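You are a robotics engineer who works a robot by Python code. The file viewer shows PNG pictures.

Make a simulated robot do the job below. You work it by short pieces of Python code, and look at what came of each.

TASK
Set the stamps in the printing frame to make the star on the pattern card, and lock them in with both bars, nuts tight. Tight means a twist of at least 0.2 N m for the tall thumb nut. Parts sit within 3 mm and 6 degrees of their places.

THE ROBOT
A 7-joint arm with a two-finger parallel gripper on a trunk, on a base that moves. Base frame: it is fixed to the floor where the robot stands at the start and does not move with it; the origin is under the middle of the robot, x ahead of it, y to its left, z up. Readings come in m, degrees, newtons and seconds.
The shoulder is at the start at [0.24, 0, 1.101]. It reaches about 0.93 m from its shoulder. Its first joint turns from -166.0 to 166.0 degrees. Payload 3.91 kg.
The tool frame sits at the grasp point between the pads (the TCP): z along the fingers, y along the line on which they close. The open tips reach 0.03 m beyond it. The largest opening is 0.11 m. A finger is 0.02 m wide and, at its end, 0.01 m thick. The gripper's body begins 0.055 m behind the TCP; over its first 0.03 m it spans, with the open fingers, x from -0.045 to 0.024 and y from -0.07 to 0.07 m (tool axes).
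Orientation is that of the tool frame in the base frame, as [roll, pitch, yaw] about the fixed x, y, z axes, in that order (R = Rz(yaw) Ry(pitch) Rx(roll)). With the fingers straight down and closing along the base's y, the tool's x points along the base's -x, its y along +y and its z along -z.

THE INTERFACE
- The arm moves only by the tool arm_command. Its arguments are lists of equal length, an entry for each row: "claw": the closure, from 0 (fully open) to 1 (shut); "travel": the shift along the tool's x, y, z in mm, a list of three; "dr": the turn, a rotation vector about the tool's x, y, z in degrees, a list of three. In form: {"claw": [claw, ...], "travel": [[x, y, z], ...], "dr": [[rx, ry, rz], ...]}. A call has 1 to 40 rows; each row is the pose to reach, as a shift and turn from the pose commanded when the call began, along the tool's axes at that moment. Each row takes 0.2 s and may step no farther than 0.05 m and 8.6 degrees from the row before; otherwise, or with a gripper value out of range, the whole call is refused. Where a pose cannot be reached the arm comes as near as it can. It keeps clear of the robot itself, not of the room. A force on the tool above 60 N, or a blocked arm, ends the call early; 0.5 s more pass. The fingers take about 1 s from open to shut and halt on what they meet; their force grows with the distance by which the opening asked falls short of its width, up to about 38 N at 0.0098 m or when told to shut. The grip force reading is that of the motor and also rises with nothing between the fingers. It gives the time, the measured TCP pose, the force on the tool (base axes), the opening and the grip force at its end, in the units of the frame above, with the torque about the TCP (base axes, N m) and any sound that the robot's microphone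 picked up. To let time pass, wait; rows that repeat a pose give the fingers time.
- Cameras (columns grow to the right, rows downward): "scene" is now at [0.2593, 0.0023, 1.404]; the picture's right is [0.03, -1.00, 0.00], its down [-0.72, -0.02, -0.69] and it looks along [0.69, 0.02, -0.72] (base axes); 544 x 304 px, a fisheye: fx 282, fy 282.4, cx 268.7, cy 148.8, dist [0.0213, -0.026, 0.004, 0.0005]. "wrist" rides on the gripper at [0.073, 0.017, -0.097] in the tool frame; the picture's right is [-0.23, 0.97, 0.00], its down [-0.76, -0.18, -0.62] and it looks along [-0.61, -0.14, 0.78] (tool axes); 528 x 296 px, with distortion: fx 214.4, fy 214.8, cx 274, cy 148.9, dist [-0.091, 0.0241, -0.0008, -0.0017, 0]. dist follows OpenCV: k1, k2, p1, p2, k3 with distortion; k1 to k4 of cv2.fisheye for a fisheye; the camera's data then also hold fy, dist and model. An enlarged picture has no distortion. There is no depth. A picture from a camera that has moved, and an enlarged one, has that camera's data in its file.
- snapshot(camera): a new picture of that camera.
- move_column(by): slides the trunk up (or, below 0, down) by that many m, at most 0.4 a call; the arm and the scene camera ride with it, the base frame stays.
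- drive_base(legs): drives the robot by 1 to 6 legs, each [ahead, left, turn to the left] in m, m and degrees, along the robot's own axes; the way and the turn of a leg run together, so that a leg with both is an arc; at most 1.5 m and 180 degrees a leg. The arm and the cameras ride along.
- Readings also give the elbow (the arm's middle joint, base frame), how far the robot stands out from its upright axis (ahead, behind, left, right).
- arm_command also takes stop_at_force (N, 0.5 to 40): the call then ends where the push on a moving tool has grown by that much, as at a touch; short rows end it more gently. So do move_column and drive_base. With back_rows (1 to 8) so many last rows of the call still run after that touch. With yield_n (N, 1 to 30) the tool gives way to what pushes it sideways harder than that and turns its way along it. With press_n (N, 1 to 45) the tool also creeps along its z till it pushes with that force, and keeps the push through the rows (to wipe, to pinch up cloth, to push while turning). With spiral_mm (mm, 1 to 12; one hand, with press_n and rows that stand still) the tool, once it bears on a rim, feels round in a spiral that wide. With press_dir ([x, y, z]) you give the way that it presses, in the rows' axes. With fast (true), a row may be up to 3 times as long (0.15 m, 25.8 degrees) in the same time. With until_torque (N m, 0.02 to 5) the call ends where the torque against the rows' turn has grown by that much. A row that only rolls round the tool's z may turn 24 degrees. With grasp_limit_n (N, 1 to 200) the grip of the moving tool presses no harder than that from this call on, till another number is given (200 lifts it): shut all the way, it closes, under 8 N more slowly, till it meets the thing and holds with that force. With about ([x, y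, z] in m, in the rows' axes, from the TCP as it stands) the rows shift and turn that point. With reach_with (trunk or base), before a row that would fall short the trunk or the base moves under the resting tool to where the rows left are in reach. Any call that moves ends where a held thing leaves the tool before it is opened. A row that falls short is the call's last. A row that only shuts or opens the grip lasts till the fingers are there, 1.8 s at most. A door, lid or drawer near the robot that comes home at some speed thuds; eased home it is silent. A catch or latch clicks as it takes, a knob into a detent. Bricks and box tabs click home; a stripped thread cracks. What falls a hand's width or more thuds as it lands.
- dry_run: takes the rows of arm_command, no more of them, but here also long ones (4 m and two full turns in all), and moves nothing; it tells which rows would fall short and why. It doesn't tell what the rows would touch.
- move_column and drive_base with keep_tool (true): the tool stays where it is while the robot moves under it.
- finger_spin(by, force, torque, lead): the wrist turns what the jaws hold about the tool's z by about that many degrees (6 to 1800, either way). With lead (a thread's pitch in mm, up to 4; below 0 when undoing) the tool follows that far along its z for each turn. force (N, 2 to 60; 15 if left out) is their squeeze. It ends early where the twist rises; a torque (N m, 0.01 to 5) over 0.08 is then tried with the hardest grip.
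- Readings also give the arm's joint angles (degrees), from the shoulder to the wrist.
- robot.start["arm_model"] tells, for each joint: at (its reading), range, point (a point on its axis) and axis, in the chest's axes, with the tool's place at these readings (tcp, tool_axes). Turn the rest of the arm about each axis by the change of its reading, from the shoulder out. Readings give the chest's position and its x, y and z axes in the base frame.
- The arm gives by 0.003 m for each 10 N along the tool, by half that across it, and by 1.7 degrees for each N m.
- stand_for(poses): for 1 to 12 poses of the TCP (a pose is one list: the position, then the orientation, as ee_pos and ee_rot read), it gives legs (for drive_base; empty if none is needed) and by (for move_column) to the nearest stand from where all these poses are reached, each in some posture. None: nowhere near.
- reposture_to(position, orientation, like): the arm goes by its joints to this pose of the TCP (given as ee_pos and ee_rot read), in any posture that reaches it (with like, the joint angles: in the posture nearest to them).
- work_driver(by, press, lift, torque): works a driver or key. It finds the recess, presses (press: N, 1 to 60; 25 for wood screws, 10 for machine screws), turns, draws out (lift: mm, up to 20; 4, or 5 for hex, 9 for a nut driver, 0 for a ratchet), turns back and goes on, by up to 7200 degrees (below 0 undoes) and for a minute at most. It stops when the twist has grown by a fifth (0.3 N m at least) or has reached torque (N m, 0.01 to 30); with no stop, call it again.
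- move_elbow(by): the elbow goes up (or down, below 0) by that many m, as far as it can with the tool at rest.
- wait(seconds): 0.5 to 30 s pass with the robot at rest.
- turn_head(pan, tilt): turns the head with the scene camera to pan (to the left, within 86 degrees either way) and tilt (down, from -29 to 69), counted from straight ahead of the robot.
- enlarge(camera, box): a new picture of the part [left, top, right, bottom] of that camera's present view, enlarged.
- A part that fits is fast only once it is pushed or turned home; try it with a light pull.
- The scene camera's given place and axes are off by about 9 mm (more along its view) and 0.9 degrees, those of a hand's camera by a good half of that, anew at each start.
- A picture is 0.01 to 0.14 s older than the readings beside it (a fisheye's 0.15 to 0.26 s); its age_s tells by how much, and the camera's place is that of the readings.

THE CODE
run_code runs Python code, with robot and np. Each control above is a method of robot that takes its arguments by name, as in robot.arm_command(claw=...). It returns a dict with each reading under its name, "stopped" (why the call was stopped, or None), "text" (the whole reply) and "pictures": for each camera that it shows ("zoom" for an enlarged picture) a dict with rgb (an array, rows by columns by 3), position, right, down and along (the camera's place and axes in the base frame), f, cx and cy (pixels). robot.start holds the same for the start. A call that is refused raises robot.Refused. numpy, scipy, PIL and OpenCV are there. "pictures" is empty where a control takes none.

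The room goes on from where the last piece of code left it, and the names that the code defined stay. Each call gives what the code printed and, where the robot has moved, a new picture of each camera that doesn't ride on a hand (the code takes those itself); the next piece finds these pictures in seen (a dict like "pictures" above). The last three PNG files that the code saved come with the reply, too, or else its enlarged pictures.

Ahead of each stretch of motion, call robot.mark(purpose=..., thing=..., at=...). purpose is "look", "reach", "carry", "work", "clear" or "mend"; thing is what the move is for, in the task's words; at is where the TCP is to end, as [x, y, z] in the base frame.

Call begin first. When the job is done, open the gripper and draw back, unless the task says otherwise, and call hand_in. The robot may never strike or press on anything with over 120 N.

Request:
begin()

```text
The code runs in /workdir/runs/start0.
clock: 0.0
ee_pos: [0.2707, 0.3045, 1.156]
ee_rot: [-180.0, 0.0, 180.0]
ft_force: [0.2, 1.1, 0.3]
wrist_torque: [-0.01, 0.01, -0.01]
finger_gap: 0.11
grip_force: 0.0
joint angles: [-20.9, 102.2, -50.5, 123.8, -55.3, 113.5, -23.4]
elbow: [0.5568, 0.149, 1.2013]
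trunk travel left (down, up): [-0.616, 0.067]
robot x, y, heading: [-0.0051, -0.0012, -0.1]
stands out: [0.623, 0.34, 0.374, 0.34]
chest position: [0.1408, -0.0006, 1.1012]
chest axes: [[1.0, 0.0, 0.0], [0.0, 1.0, 0.0], [0.0, 0.0, 1.0]]
head pan, tilt: [1.4, 46.1]
at 0 s; pictures: scene
```

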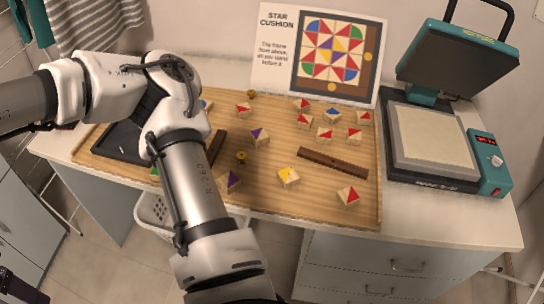

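```python
print(robot.start.keys())
print(robot.start['text'])
print(robot.start['arm_model'])
from PIL import Image
import cv2
def save(p,name,scale=1):
    im=Image.fromarray(p['rgb'].astype(np.uint8))
    if scale!=1: im=im.resize((int(im.width*scale),int(im.height*scale)),Image.LANCZOS)
    im.save(name)
r=robot.enlarge(camera='scene',box=[245,0,395,115]); z=r['pictures']['zoom']; print({k:v for k,v in z.items() if k!='rgb'}, z['rgb'].shape); save(z,'card.png')
r=robot.enlarge(camera='scene',box=[190,80,390,230]); z=r['pictures']['zoom']; save(z,'tray.png')
r=robot.snapshot(camera='wrist'); z=r['pictures']['wrist']; save(z,'w.png',2);print({k:v for k,v in z.items() if k!='rgb'})
```

```text
dict_keys(['stopped', 'text', 'clock', 'ee_pos', 'ee_rot', 'ft_force', 'wrist_torque', 'finger_gap', 'grip_force', 'joint angles', 'elbow', 'trunk travel left (down, up)', 'robot x, y, heading', 'stands out', 'chest position', 'chest axes', 'head pan, tilt', 'pictures', 'arm_model'])
clock: 0.0
ee_pos: [0.2707, 0.3045, 1.156]
ee_rot: [-180.0, 0.0, 180.0]
ft_force: [0.2, 1.1, 0.3]
wrist_torque: [-0.01, 0.01, -0.01]
finger_gap: 0.11
grip_force: 0.0
joint angles: [-20.9, 102.2, -50.5, 123.8, -55.3, 113.5, -23.4]
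elbow: [0.5568, 0.149, 1.2013]
trunk travel left (down, up): [-0.616, 0.067]
robot x, y, heading: [-0.0051, -0.0012, -0.1]
stands out: [0.623, 0.34, 0.374, 0.34]
chest position: [0.1408, -0.0006, 1.1012]
chest axes: [[1.0, 0.0, 0.0], [0.0, 1.0, 0.0], [0.0, 0.0, 1.0]]
head pan, tilt: [1.4, 46.1]
{'at': [-20.91, 102.22, -50.51, 123.83, -55.32, 113.48, -23.43], 'range': [[-164.0, 164.0], [-66.0, 124.0], [-147.0, 147.0], [2.0, 147.0], [-164.0, 164.0], [-115.0, 115.0], [-172.0, 172.0]], 'point': [[0.1, 0.0, 0.1], [0.1, 0.0, 0.0], [0.1986, 0.0377, 0.0229], [0.4145, 0.1493, 0.0981], [0.3365, 0.2148, 0.1624], [0.1305, 0.3041, 0.26], [0.1305, 0.3041, 0.19]], 'axis': [[0.0, 0.0, -1.0], [0.3569, -0.9342, 0.0], [0.913, 0.3488, 0.2116], [0.0744, -0.6524, 0.7543], [-0.8415, 0.3648, 0.3985], [-0.3978, -0.9175, 0.0], [0.0, 0.0, -1.0]], 'slides': [False, False, False, False, False, False, False], 'tcp': [0.1305, 0.3041, 0.055], 'tool_axes': [[-1.0, 0.0001, 0.0], [0.0001, 1.0, 0.0], [0.0, 0.0, -1.0]]}
{'position': array([0.2593, 0.0023, 1.404 ]), 'right': array([ 0.025 , -0.9997,  0.    ]), 'down': array([-0.7198, -0.018 , -0.694 ]), 'along': array([ 0.6938,  0.0174, -0.72  ]), 'f': 869.9, 'cx': 80.2, 'cy': 596.8, 'age_s': 0.255} (544, 544, 3)
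{'position': array([0.1982, 0.3211, 1.2518]), 'right': array([2.274e-01, 9.738e-01, 3.000e-04]), 'down': array([ 0.7616, -0.1781,  0.6231]), 'along': array([ 0.6069, -0.1414, -0.7821]), 'f': 214.4, 'cx': 274.0, 'cy': 148.9, 'fy': 214.8, 'dist': array([-0.091 ,  0.0241, -0.0008, -0.0017,  0.    ]), 'model': 'radial', 'age_s': 0.049}
at 0 s; pictures: card.png, tray.png, w.png
```

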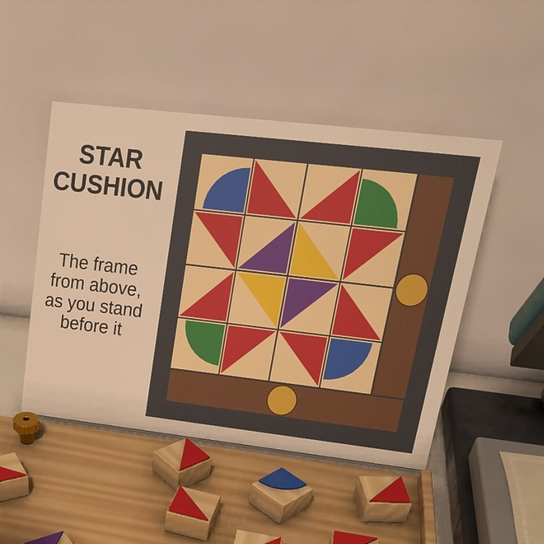

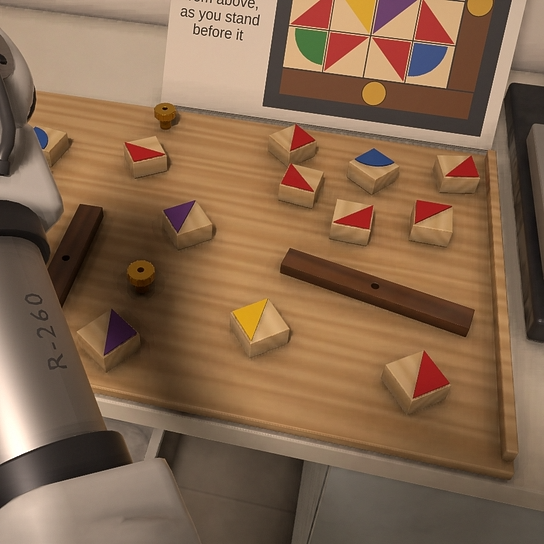

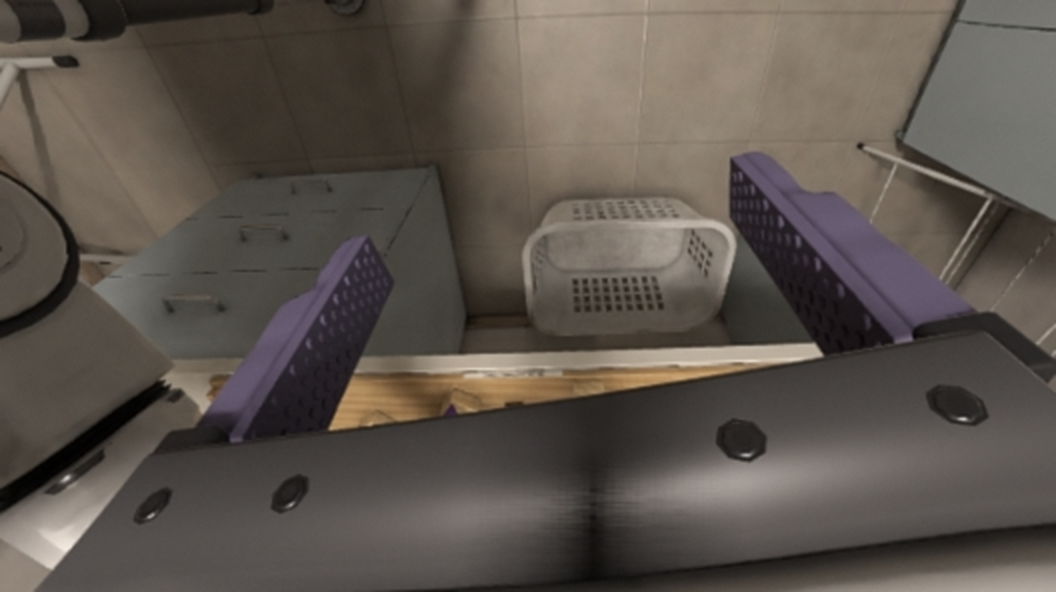

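```python
def zoom(box,name,cam='scene',scale=1):
    r=robot.enlarge(camera=cam,box=box); z=r['pictures']['zoom']; save(z,name,scale); return z
z=zoom([285,5,385,105],'card.png',scale=1.8); zc=z
z=zoom([70,90,190,210],'frame.png',scale=1.8)
z=zoom([160,80,280,200],'mid.png',scale=1.8)
```

```text
at 0 s; pictures: card.png, frame.png, mid.png
```

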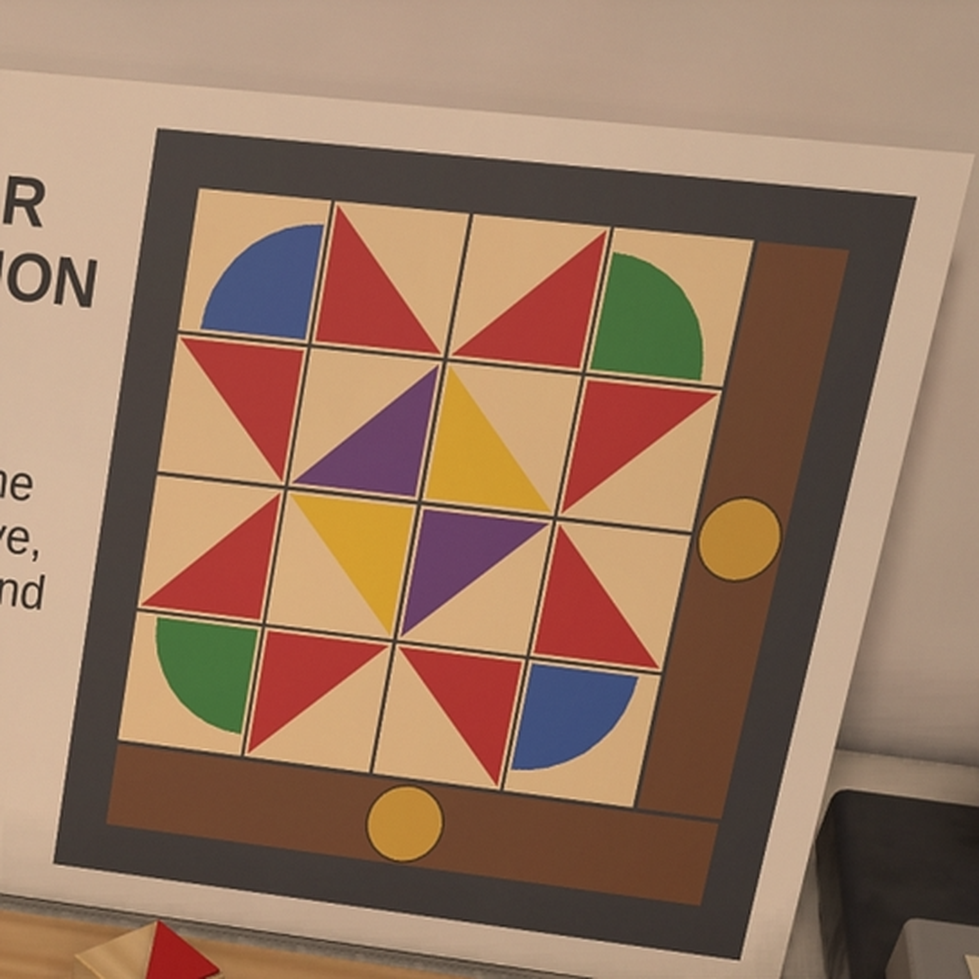

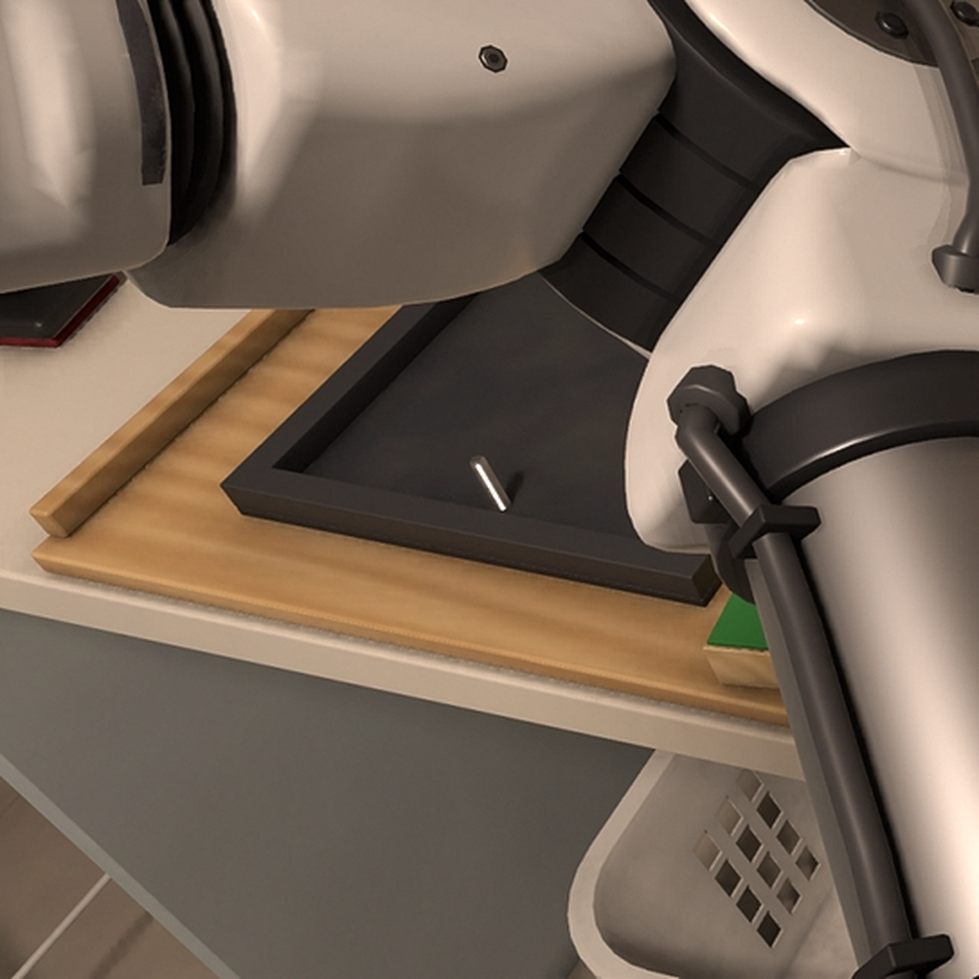

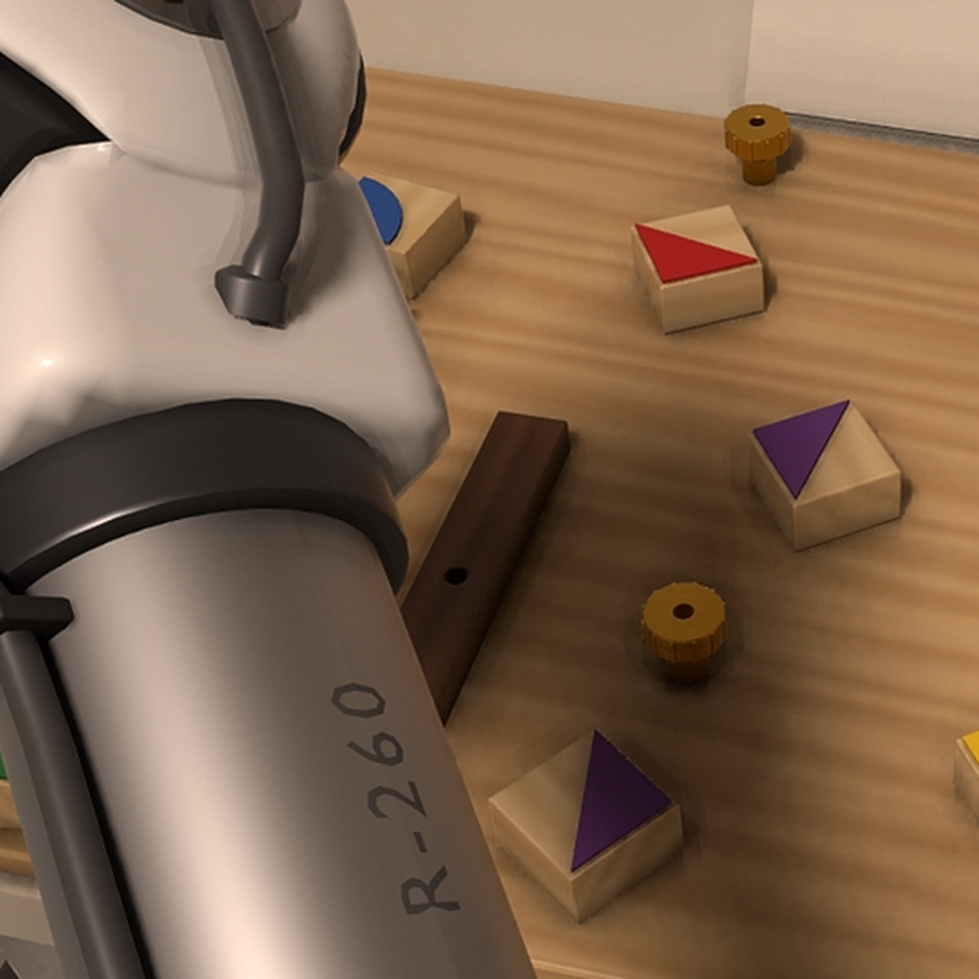

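```python
from scipy.spatial.transform import Rotation as Rot
import pickle
np.set_printoptions(precision=4,suppress=True)
def ray(p,u,v):
    u=np.atleast_1d(np.asarray(u,float)); v=np.atleast_1d(np.asarray(v,float))
    fx=p['f']; fy=p.get('fy',fx)
    K=np.array([[fx,0,p['cx']],[0,fy,p['cy']],[0,0,1.]])
    pts=np.stack([u,v],-1).reshape(-1,1,2)
    if p.get('dist') is not None and p.get('model')=='fisheye':
        xy=cv2.fisheye.undistortPoints(pts,K,np.array(p['dist'],float)).reshape(-1,2)
    elif p.get('dist') is not None:
        xy=cv2.undistortPointsIter(pts,K,np.array(p['dist'],float),None,None,(3,100,1e-10)).reshape(-1,2)
    else:
        xy=np.stack([(u-p['cx'])/fx,(v-p['cy'])/fy],-1)
    d=xy[:,:1]*p['right']+xy[:,1:]*p['down']+p['along']
    return d/np.linalg.norm(d,axis=1,keepdims=True)
def onz(p,u,v,z):
    d=ray(p,u,v); t=(z-p['position'][2])/d[:,2]
    return np.squeeze(p['position']+d*t[:,None])
def proj(p,P):
    P=np.asarray(P,float).reshape(-1,3)-p['position']
    c=np.stack([P@p['right'],P@p['down'],P@p['along']],-1)
    fx=p['f']; fy=p.get('fy',fx)
    x=c[:,0]/c[:,2]; y=c[:,1]/c[:,2]
    if p.get('dist') is not None and p.get('model')=='fisheye':
        r=np.hypot(c[:,0],c[:,1]); th=np.arctan2(r,c[:,2]); k=p['dist']
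        td=th*(1+k[0]*th**2+k[1]*th**4+k[2]*th**6+k[3]*th**8)
        x=td*c[:,0]/np.maximum(r,1e-9); y=td*c[:,1]/np.maximum(r,1e-9)
    elif p.get('dist') is not None:
        k1,k2,p1,p2,k3=p['dist']; r2=x*x+y*y; s=1+k1*r2+k2*r2**2+k3*r2**3
        x,y=x*s+2*p1*x*y+p2*(r2+2*x*x), y*s+p1*(r2+2*y*y)+2*p2*x*y
    return np.stack([fx*x+p['cx'],fy*y+p['cy']],-1)
def tri(obs):
    A=np.zeros((3,3)); b=np.zeros(3); L=[]
    for p,u,v in obs:
        d=ray(p,u,v)[0]; M=np.eye(3)-np.outer(d,d); A+=M; b+=M@p['position']; L.append((M,p['position']))
    X=np.linalg.solve(A,b)
    return X,[np.linalg.norm(M@(X-o)) for M,o in L]
s0=robot.start['pictures']['scene']; print({k:v for k,v in s0.items() if k!='rgb'})
zw1=zoom([80,130,280,240],'w1.png',cam='wrist',scale=2); print(zw1['rgb'].shape)
zs1=zoom([200,130,400,300],'s1.png',scale=2); print(zs1['rgb'].shape)
```

```text
{'position': array([0.2593, 0.0023, 1.404 ]), 'right': array([ 0.025 , -0.9997,  0.    ]), 'down': array([-0.7198, -0.018 , -0.694 ]), 'along': array([ 0.6938,  0.0174, -0.72  ]), 'f': 282.0, 'cx': 268.7, 'cy': 148.8, 'fy': 282.4, 'dist': array([ 0.0213, -0.026 ,  0.004 ,  0.0005]), 'model': 'fisheye', 'age_s': 0.255}
(296, 528, 3)
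(544, 544, 3)
at 0 s; pictures: w1.png, s1.png
```

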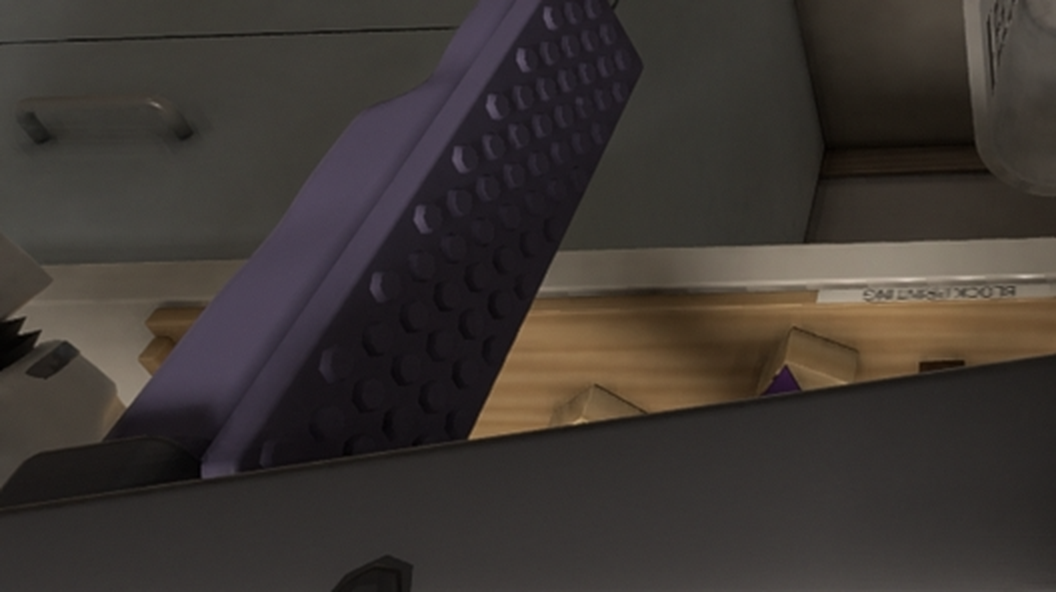

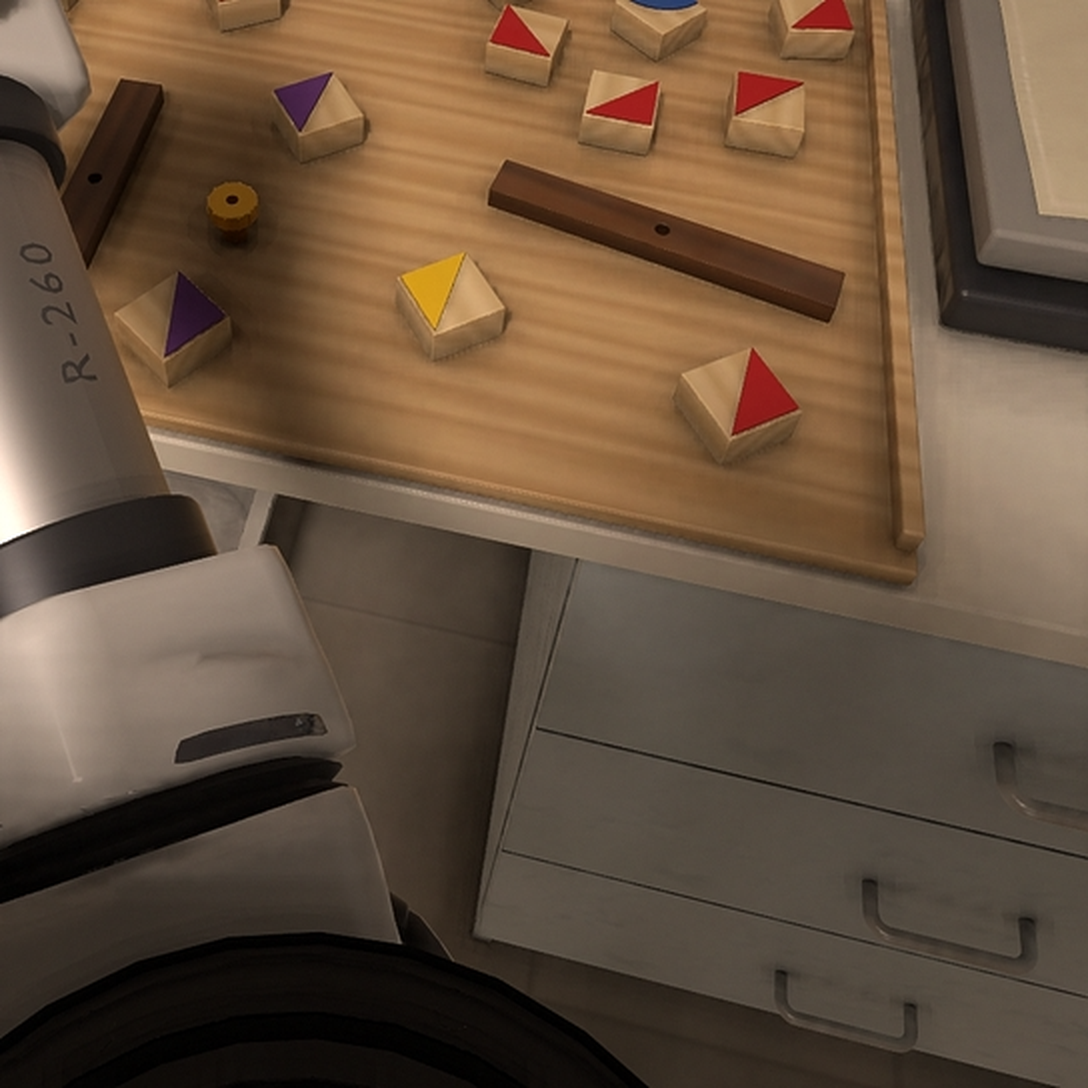

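```python
for nm,(a,b) in dict(purple_bottom=((794,327),(170,387)),purple_tip=((786,367),(165,356)),yellow_bottom=((594,384),(435,361)),traycorner=((146,324),(917,570))).items():
    print(nm,tri([(zw1,a[0]/2,a[1]/2),(zs1,b[0]/2,b[1]/2)]))
```

```text
purple_bottom (array([0.6106, 0.0989, 0.8833]), [np.float64(0.004070520220234109), np.float64(0.004070520220234094)])
purple_tip (array([0.6108, 0.0988, 0.9089]), [np.float64(0.003496786081358523), np.float64(0.0034967860813584204)])
yellow_bottom (array([ 0.6275, -0.027 ,  0.8861]), [np.float64(0.0034356975257229445), np.float64(0.0034356975257228447)])
traycorner (array([ 0.5221, -0.228 ,  0.8902]), [np.float64(0.0036802841472557773), np.float64(0.0036802841472560613)])
at 0 s; pictures: none, as the robot has not moved
```

```python
def topview(p,z,x0,x1,y0,y1,res=0.0005,grid=0.05):
    xs=np.arange(x1,x0,-res); ys=np.arange(y1,y0,-res)
    X,Y=np.meshgrid(xs,ys,indexing='ij')
    P=np.stack([X,Y,np.full_like(X,z)],-1).reshape(-1,3)
    uv=proj(p,P).reshape(len(xs),len(ys),2).astype(np.float32)
    im=cv2.remap(p['rgb'].astype(np.uint8),uv[...,0],uv[...,1],cv2.INTER_CUBIC)
    h,w=p['rgb'].shape[:2]
    m=(uv[...,0]>=1)&(uv[...,0]<w-2)&(uv[...,1]>=1)&(uv[...,1]<h-2)&(((P-p['position'])@p['along']).reshape(X.shape)>0)
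    return im,m
def mosaic(ps,z,x0,x1,y0,y1,res=0.0005,grid=0.05,name=None):
    out=None
    for p in ps:
        im,m=topview(p,z,x0,x1,y0,y1,res)
        if out is None: out=np.zeros_like(im)
        out[m]=im[m]
    raw=out.copy()
    if grid:
        for x in np.arange(np.ceil(x0/grid)*grid,x1,grid):
            r=int(round((x1-x)/res)); cv2.line(out,(0,r),(8,r),(0,255,255),1); cv2.putText(out,'%.2f'%x,(10,r+4),0,0.4,(0,255,255),1)
            for y in np.arange(np.ceil(y0/grid)*grid,y1,grid):
                c=int(round((y1-y)/res)); cv2.drawMarker(out,(c,r),(0,255,255),cv2.MARKER_CROSS,5,1)
        for y in np.arange(np.ceil(y0/grid)*grid,y1,grid):
            c=int(round((y1-y)/res)); cv2.putText(out,'%.2f'%y,(c-15,12),0,0.4,(0,255,255),1)
    if name: Image.fromarray(out).save(name)
    return raw
def tiles(boxes,cam='scene'):
    return [robot.enlarge(camera=cam,box=list(b))['pictures']['zoom'] for b in boxes]
T0=tiles([(x,y,x+96,y+96) for x in range(60,330,80) for y in (70,145)])
_=mosaic([s0]+T0,0.909,0.48,0.98,-0.3,0.6,res=0.0007,name='top0.png')
```

```text
at 0 s; pictures: top0.png
```

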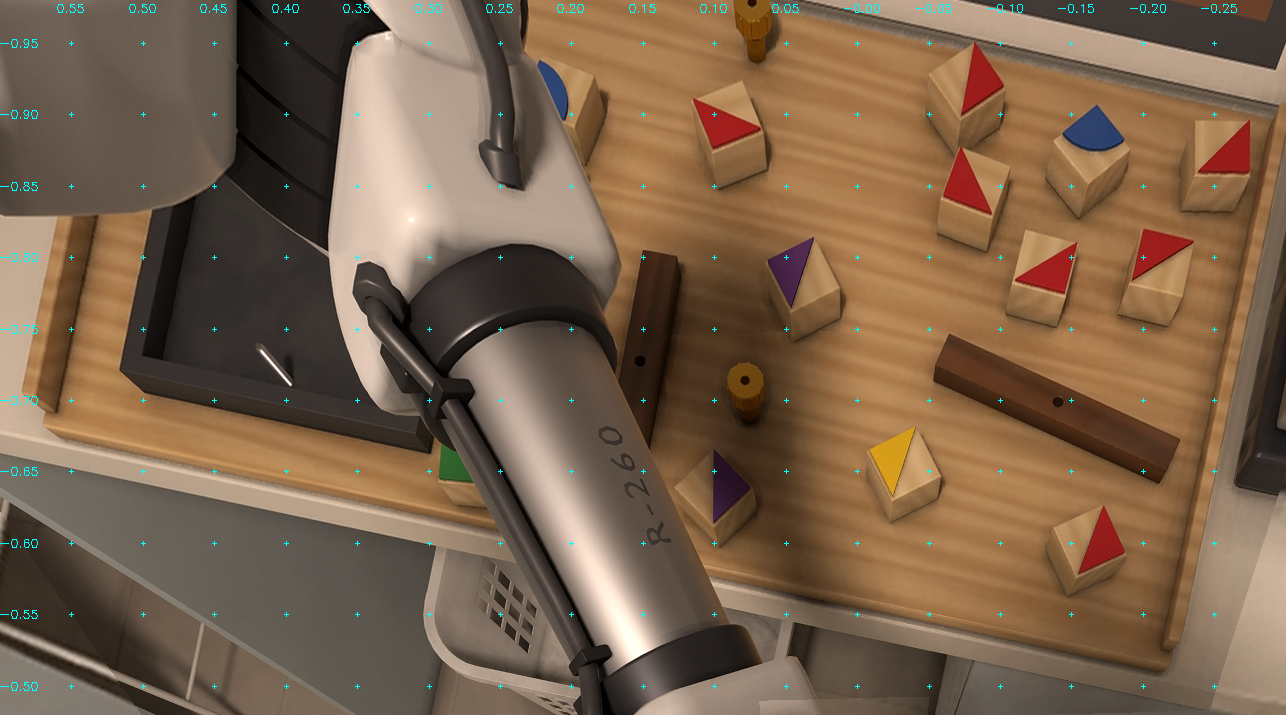

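```python
w0=robot.snapshot(camera='wrist')['pictures']['wrist']
for nm,(u,v) in dict(cab=(450,70),rackfoot=(431,73),drawers=(217,83),basketfloor=(310,140),rightfoot=(35,31)).items(): print(nm,onz(w0,u,v,0.0))
print('basket rim',onz(w0,315,110,0.3))
print(onz(s0,62,253,0.0),onz(s0,80,233,0.0))
def rpy_down(yaw): return [180,0,180+yaw]
poses=[[0.876,-0.255,0.93]+rpy_down(-12),[0.925,-0.075,0.93]+rpy_down(-12),[0.9,0.45,0.93]+rpy_down(-12),[0.6,-0.16,0.93]+rpy_down(-12),[0.635,0.1,0.93]+rpy_down(-12),[0.74,0.47,0.93]+rpy_down(-12),[0.94,0.07,0.95]+rpy_down(-12),[0.9,0.45,1.0]+rpy_down(-12),[0.876,-0.255,1.0]+rpy_down(-12)]
r=robot.stand_for(poses=poses); print(r)
save(s0,'s0.png',2.5)
```

```text
cab [0.818  1.2799 0.    ]
rackfoot [0.8137 1.1626 0.    ]
drawers [ 0.5946 -0.1255  0.    ]
basketfloor [1.1489 0.3677 0.    ]
rightfoot [ 0.0662 -0.9952  0.    ]
basket rim [0.7422 0.4047 0.3   ]
[0.6927 1.2837 0.    ] [0.8537 1.196  0.    ]
{'stopped': None, 'text': 'legs: [[0.225, 0.075, 0.0]]\nby: -0.2', 'legs': [[0.225, 0.075, 0.0]], 'by': -0.2, 'pictures': {}}
at 0 s; pictures: scene, s0.png
```

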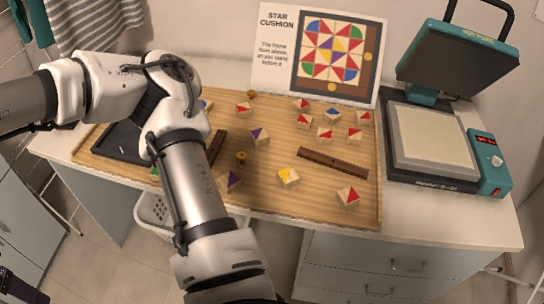

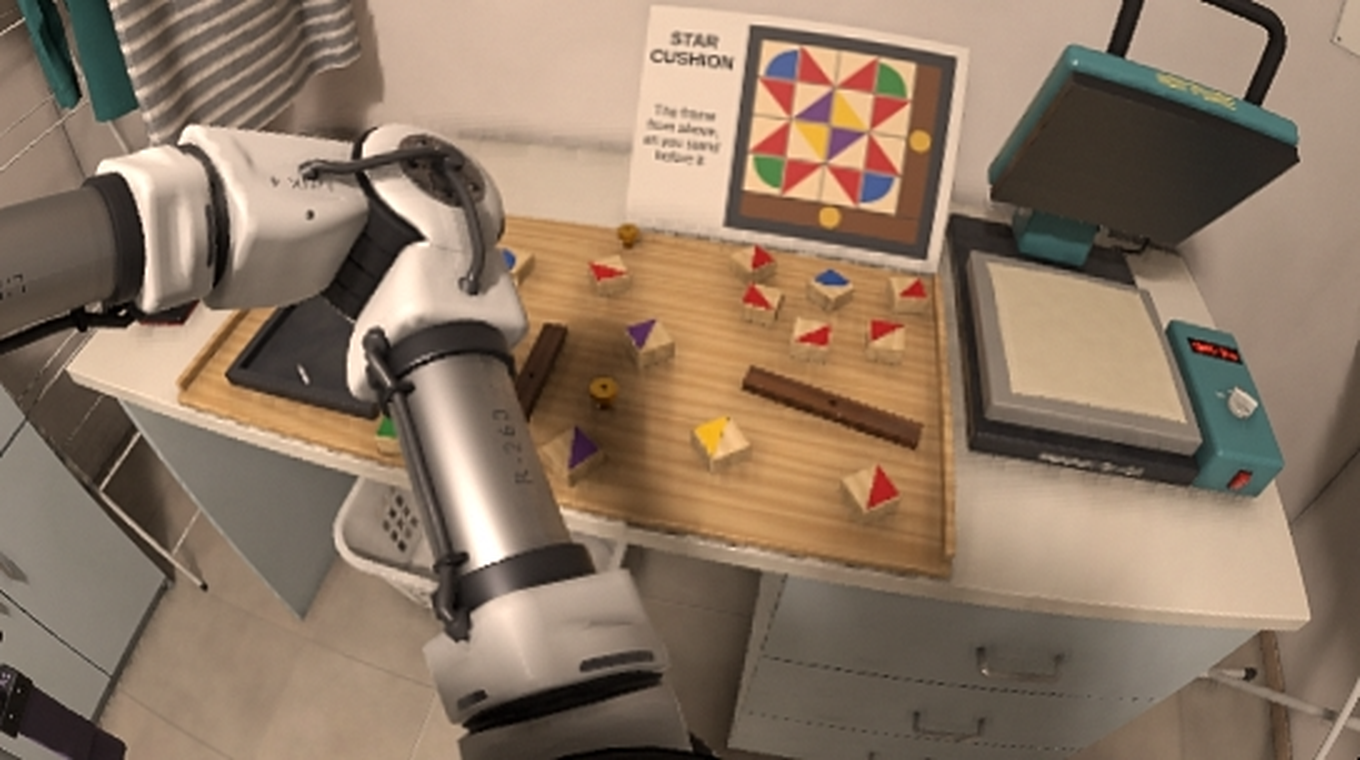

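```python
AM=robot.start['arm_model']
Q0=np.array(AM['at']); PTS=np.array(AM['point']); AX=np.array(AM['axis']); AX/=np.linalg.norm(AX,axis=1,keepdims=True); RNG=np.array(AM['range'])
def fk(q,full=False):
    R=np.eye(3); t=np.zeros(3); pts=[]; axs=[]
    for i in range(7):
        pts.append(R@PTS[i]+t); axs.append(R@AX[i])
        Ri=Rot.from_rotvec(AX[i]*np.radians(q[i]-Q0[i])).as_matrix()
        t=R@(PTS[i]-Ri@PTS[i])+t; R=R@Ri
    p=R@np.array(AM['tcp'])+t; Rt=R@np.array(AM['tool_axes']).T
    return (p,Rt,np.array(pts),np.array(axs)) if full else (p,Rt)
p,Rt,pts,axs=fk(np.zeros(7),True); print(p,Rt,pts,axs,sep='\n')
from scipy.optimize import least_squares
def Rdown(yaw): return Rot.from_euler('xyz',[180,0,180+yaw],degrees=True).as_matrix()
def ik(p,R,q0):
    def f(q):
        pp,RR=fk(q); return np.r_[(pp-p)*100,Rot.from_matrix(RR@R.T).as_rotvec()*30,(q-q0)*1e-3]
    s=least_squares(f,np.clip(q0,RNG[:,0]+1,RNG[:,1]-1),bounds=(RNG[:,0],RNG[:,1])); return s.x,np.linalg.norm(s.fun[:6])
TH=np.radians(-12); EU=np.array([np.cos(TH),np.sin(TH),0]); EV=np.array([-np.sin(TH),np.cos(TH),0])
for (u0,v0) in [(0.09,0.27),(0.13,0.25)]:
    print('stand',u0,v0)
    for P in poses:
        P=np.array(P[:3]); loc=np.array([P@EU-u0-0.146,P@EV-v0,P[2]-1.101])
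        q,e=ik(loc,Rdown(0),np.array([0,60,0,90,0,60,0.])); print(P,loc,np.round(q),round(e,3),fk(q,True)[2][3])
```

```text
[ 0.0999  0.0001 -0.9249]
[[-1.     -0.0001 -0.    ]
 [-0.0001  1.      0.    ]
 [ 0.      0.     -1.    ]]
[[ 0.1     0.      0.1   ]
 [ 0.1     0.     -0.    ]
 [ 0.1     0.     -0.108 ]
 [ 0.1353  0.     -0.36  ]
 [ 0.0999  0.0001 -0.4751]
 [ 0.0999  0.0001 -0.7199]
 [ 0.0999  0.0001 -0.7899]]
[[ 0.      0.     -1.    ]
 [-0.     -1.      0.    ]
 [-0.0001 -0.     -1.    ]
 [-0.     -1.      0.    ]
 [-0.0001 -0.     -1.    ]
 [ 0.     -1.     -0.    ]
 [-0.      0.     -1.    ]]
stand 0.09 0.27
[ 0.876 -0.255  0.93 ] [ 0.6739 -0.3373 -0.171 ] [  2.  92.  88.  57.  89.  93. 121.] 0.001 [ 0.4582 -0.0475  0.0158]
[ 0.925 -0.075  0.93 ] [ 0.6844 -0.151  -0.171 ] [-24.  92.  87.  78.  89.  93. 127.] 0.0 [0.4421 0.1167 0.013 ]
[0.9  0.45 0.93] [ 0.5508  0.3573 -0.171 ] [  4.  92. -87.  86. -88.  93. -99.] 0.0 [0.4614 0.0074 0.0132]
[ 0.6  -0.16  0.93] [ 0.3842 -0.3018 -0.171 ] [-14.  90.  85. 121.  87.  94.  73.] 0.0 [0.458  0.0512 0.0052]
[0.635 0.1   0.93 ] [ 0.3643 -0.0402 -0.171 ] [-64.  83.  80. 147.  86. 102.  97.] 0.215 [ 0.2902  0.305  -0.0401]
[0.74 0.47 0.93] [ 0.3901  0.3436 -0.171 ] [  7.  91. -85. 114. -87.  94. -73.] 0.0 [ 0.4615 -0.0101  0.0085]
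[0.94 0.07 0.95] [ 0.6689 -0.0061 -0.151 ] [-43.  92.  84.  87.  88.  96. 136.] 0.0 [0.3878 0.2184 0.0161]
[0.9  0.45 1.  ] [ 0.5508  0.3573 -0.101 ] [  3.  96. -81.  83. -85. 100. -99.] 0.0 [0.4591 0.013  0.0415]
[ 0.876 -0.255  1.   ] [ 0.6739 -0.3373 -0.101 ] [  3.  97.  85.  54.  87.  98. 122.] 0.001 [ 0.454  -0.0554  0.0491]
stand 0.13 0.25
[ 0.876 -0.255  0.93 ] [ 0.6339 -0.3173 -0.171 ] [ -6.  92.  88.  73.  89.  93. 113.] 0.0 [0.4614 0.     0.0145]
[ 0.925 -0.075  0.93 ] [ 0.6444 -0.131  -0.171 ] [-31.  91.  86.  89.  89.  94. 122.] 0.0 [0.426  0.1563 0.0104]
[0.9  0.45 0.93] [ 0.5108  0.3773 -0.171 ] [  2.  92. -87.  90. -88.  93. -92.] 0.0 [0.4609 0.0197 0.0129]
[ 0.6  -0.16  0.93] [ 0.3442 -0.2818 -0.171 ] [-15.  90.  84. 129.  86.  95.  66.] 0.0 [0.4566 0.0606 0.0022]
[0.635 0.1   0.93 ] [ 0.3243 -0.0202 -0.171 ] [  76.   79.  -78.  147.  -82.  107. -109.] 3.683 [ 0.2167 -0.3363 -0.0639]
[0.74 0.47 0.93] [ 0.3501  0.3636 -0.171 ] [  2.  91. -85. 116. -87.  94. -66.] 0.0 [0.461  0.0202 0.0092]
[0.94 0.07 0.95] [ 0.6289  0.0139 -0.151 ] [-50.  91.  83.  97.  88.  97. 133.] 0.0 [0.3597 0.2515 0.0107]
[0.9  0.45 1.  ] [ 0.5108  0.3773 -0.101 ] [  2.  96. -80.  88. -85. 100. -93.] 0.0 [0.4586 0.0251 0.0404]
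[ 0.876 -0.255  1.   ] [ 0.6339 -0.3173 -0.101 ] [ -5.  97.  83.  70.  86.  99. 114.] 0.0 [ 0.4588 -0.0063  0.0453]
at 0 s; pictures: none, as the robot has not moved
```

```python
LOG=[]
robot.mark(purpose='reach',thing='stamps and printing frame',at=[0.449,0.473,1.156])
r=robot.drive_base(legs=[[0.096,0.243,-12.0]]); print(r['text']); LAST=r
```

```text
clock: 2.7
ee_pos: [0.4467, 0.4716, 1.1561]
ee_rot: [180.0, 0.0, 168.3]
ft_force: [-0.4, -1.1, 0.2]
wrist_torque: [0.0, 0.03, 0.01]
finger_gap: 0.11
grip_force: 0.1
joint angles: [-20.9, 102.2, -50.5, 123.8, -55.3, 113.5, -23.4]
elbow: [0.6896, 0.2622, 1.1995]
trunk travel left (down, up): [-0.616, 0.067]
robot x, y, heading: [0.1208, 0.2291, -11.8]
stands out: [0.623, 0.34, 0.374, 0.34]
chest position: [0.2577, 0.2001, 1.1009]
chest axes: [[0.9793, -0.2025, -0.0003], [0.2025, 0.9793, -0.0001], [0.0003, 0.0, 1.0]]
head pan, tilt: [1.4, 46.1]
at 3 s; pictures: scene
```

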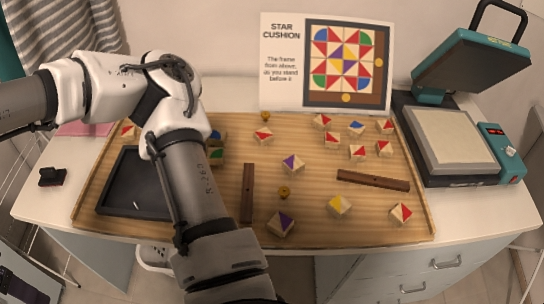

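```python
s1=seen['scene']; print({k:v for k,v in s1.items() if k!='rgb'})
T1=tiles([(x,y,x+90,y+90) for x in range(70,400,72) for y in (95,165)])
w1=robot.snapshot(camera='wrist')['pictures']['wrist']
def UV(P): P=np.asarray(P,float); return np.stack([P@EU,P@EV,P[...,2]],-1)
def XY(U): U=np.asarray(U,float); return U[...,:1]*EU+U[...,1:2]*EV+U[...,2:3]*np.array([0,0,1.])
def totab(p):
    q=dict(p)
    for k in ('position','right','down','along'): q[k]=UV(p[k])
    return q
_=mosaic([totab(p) for p in [s1]+T1],0.909,0.52,1.0,-0.14,0.74,res=0.0006,name='top1.png')
save(w1,'w.png',2)
z=zoom([85,105,205,225],'frame.png',scale=1.8)
```

```text
{'position': array([0.3745, 0.1785, 1.4039]), 'right': array([-0.178 , -0.984 ,  0.0001]), 'down': array([-0.7088,  0.1281, -0.6937]), 'along': array([ 0.6826, -0.1235, -0.7203]), 'f': 282.0, 'cx': 268.7, 'cy': 148.8, 'fy': 282.4, 'dist': array([ 0.0213, -0.026 ,  0.004 ,  0.0005]), 'model': 'fisheye', 'age_s': 0.244}
at 3 s; pictures: top1.png, w.png, frame.png
```

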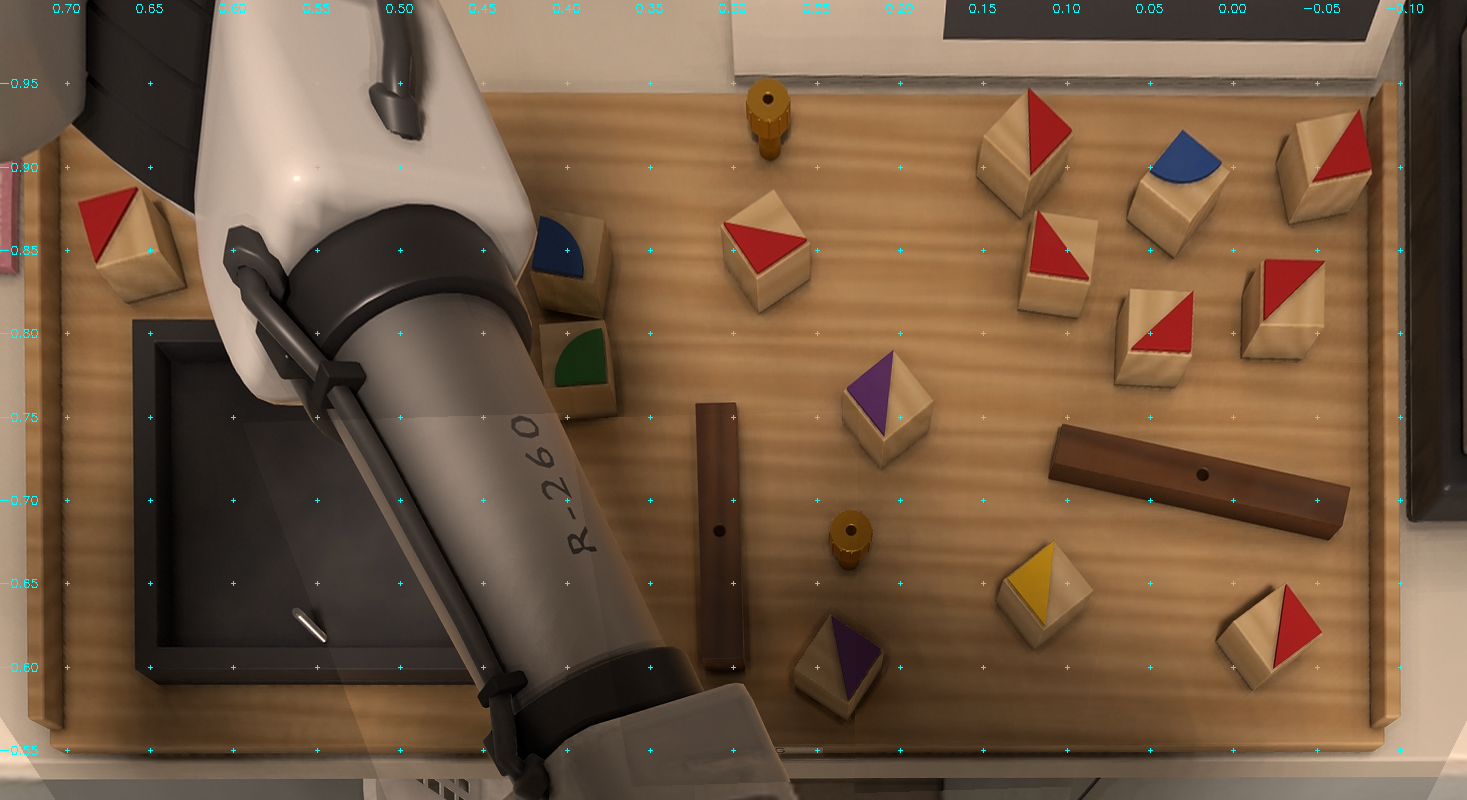

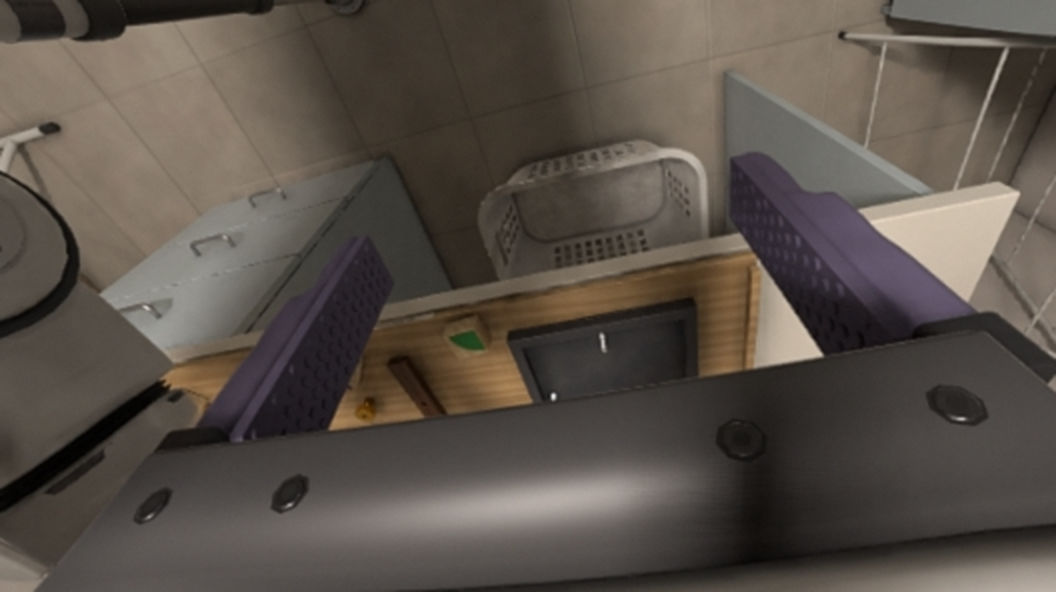

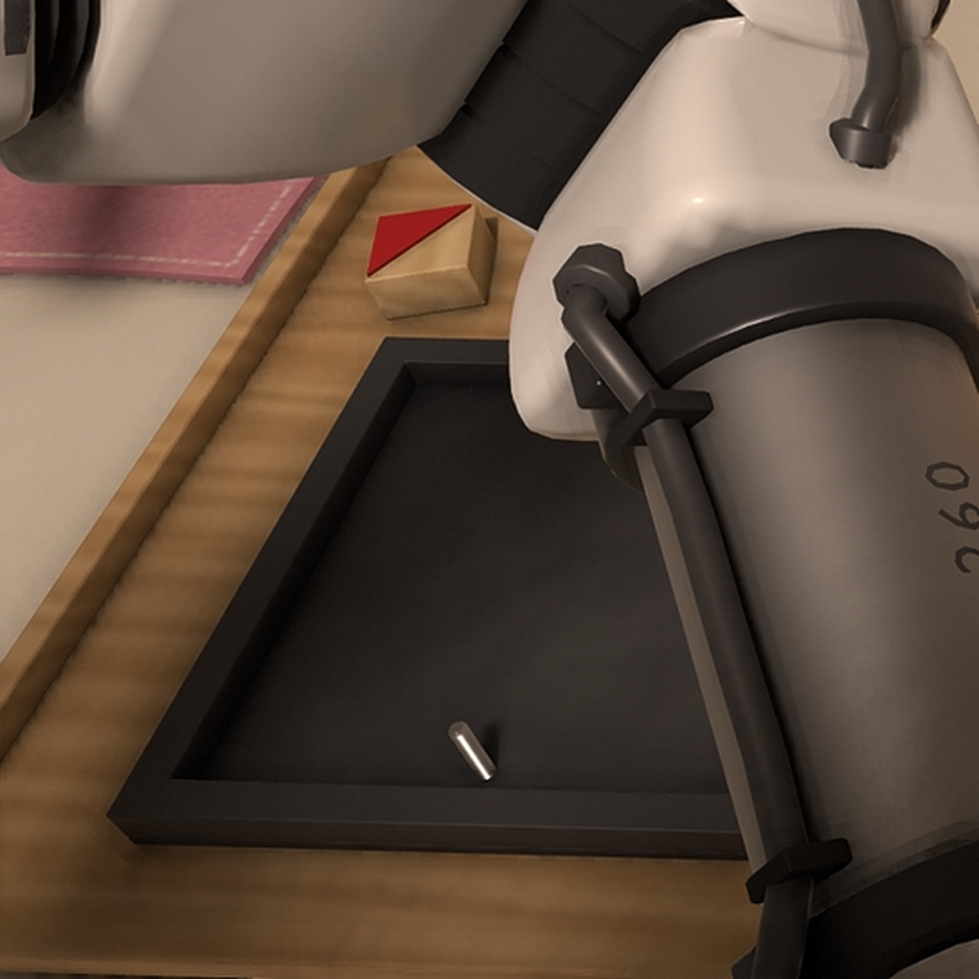

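```python
W1=tiles([(x,130,x+150,130+84) for x in (150,240)],'wrist')
WF=tiles([(120,100,220,200),(350,60,460,170)],'wrist')
zp=zoom([370,0,544,200],'press.png',scale=1.8); print(zp['rgb'].shape)
zk=zoom([250,0,410,130],'cardz.png',scale=1.8)
im=Image.fromarray(s0['rgb']).crop((240,0,544,220)).resize((304*4,220*4),Image.LANCZOS); im.save('s0c.png')
```

```text
(544, 544, 3)
at 3 s; pictures: press.png, cardz.png, s0c.png
```

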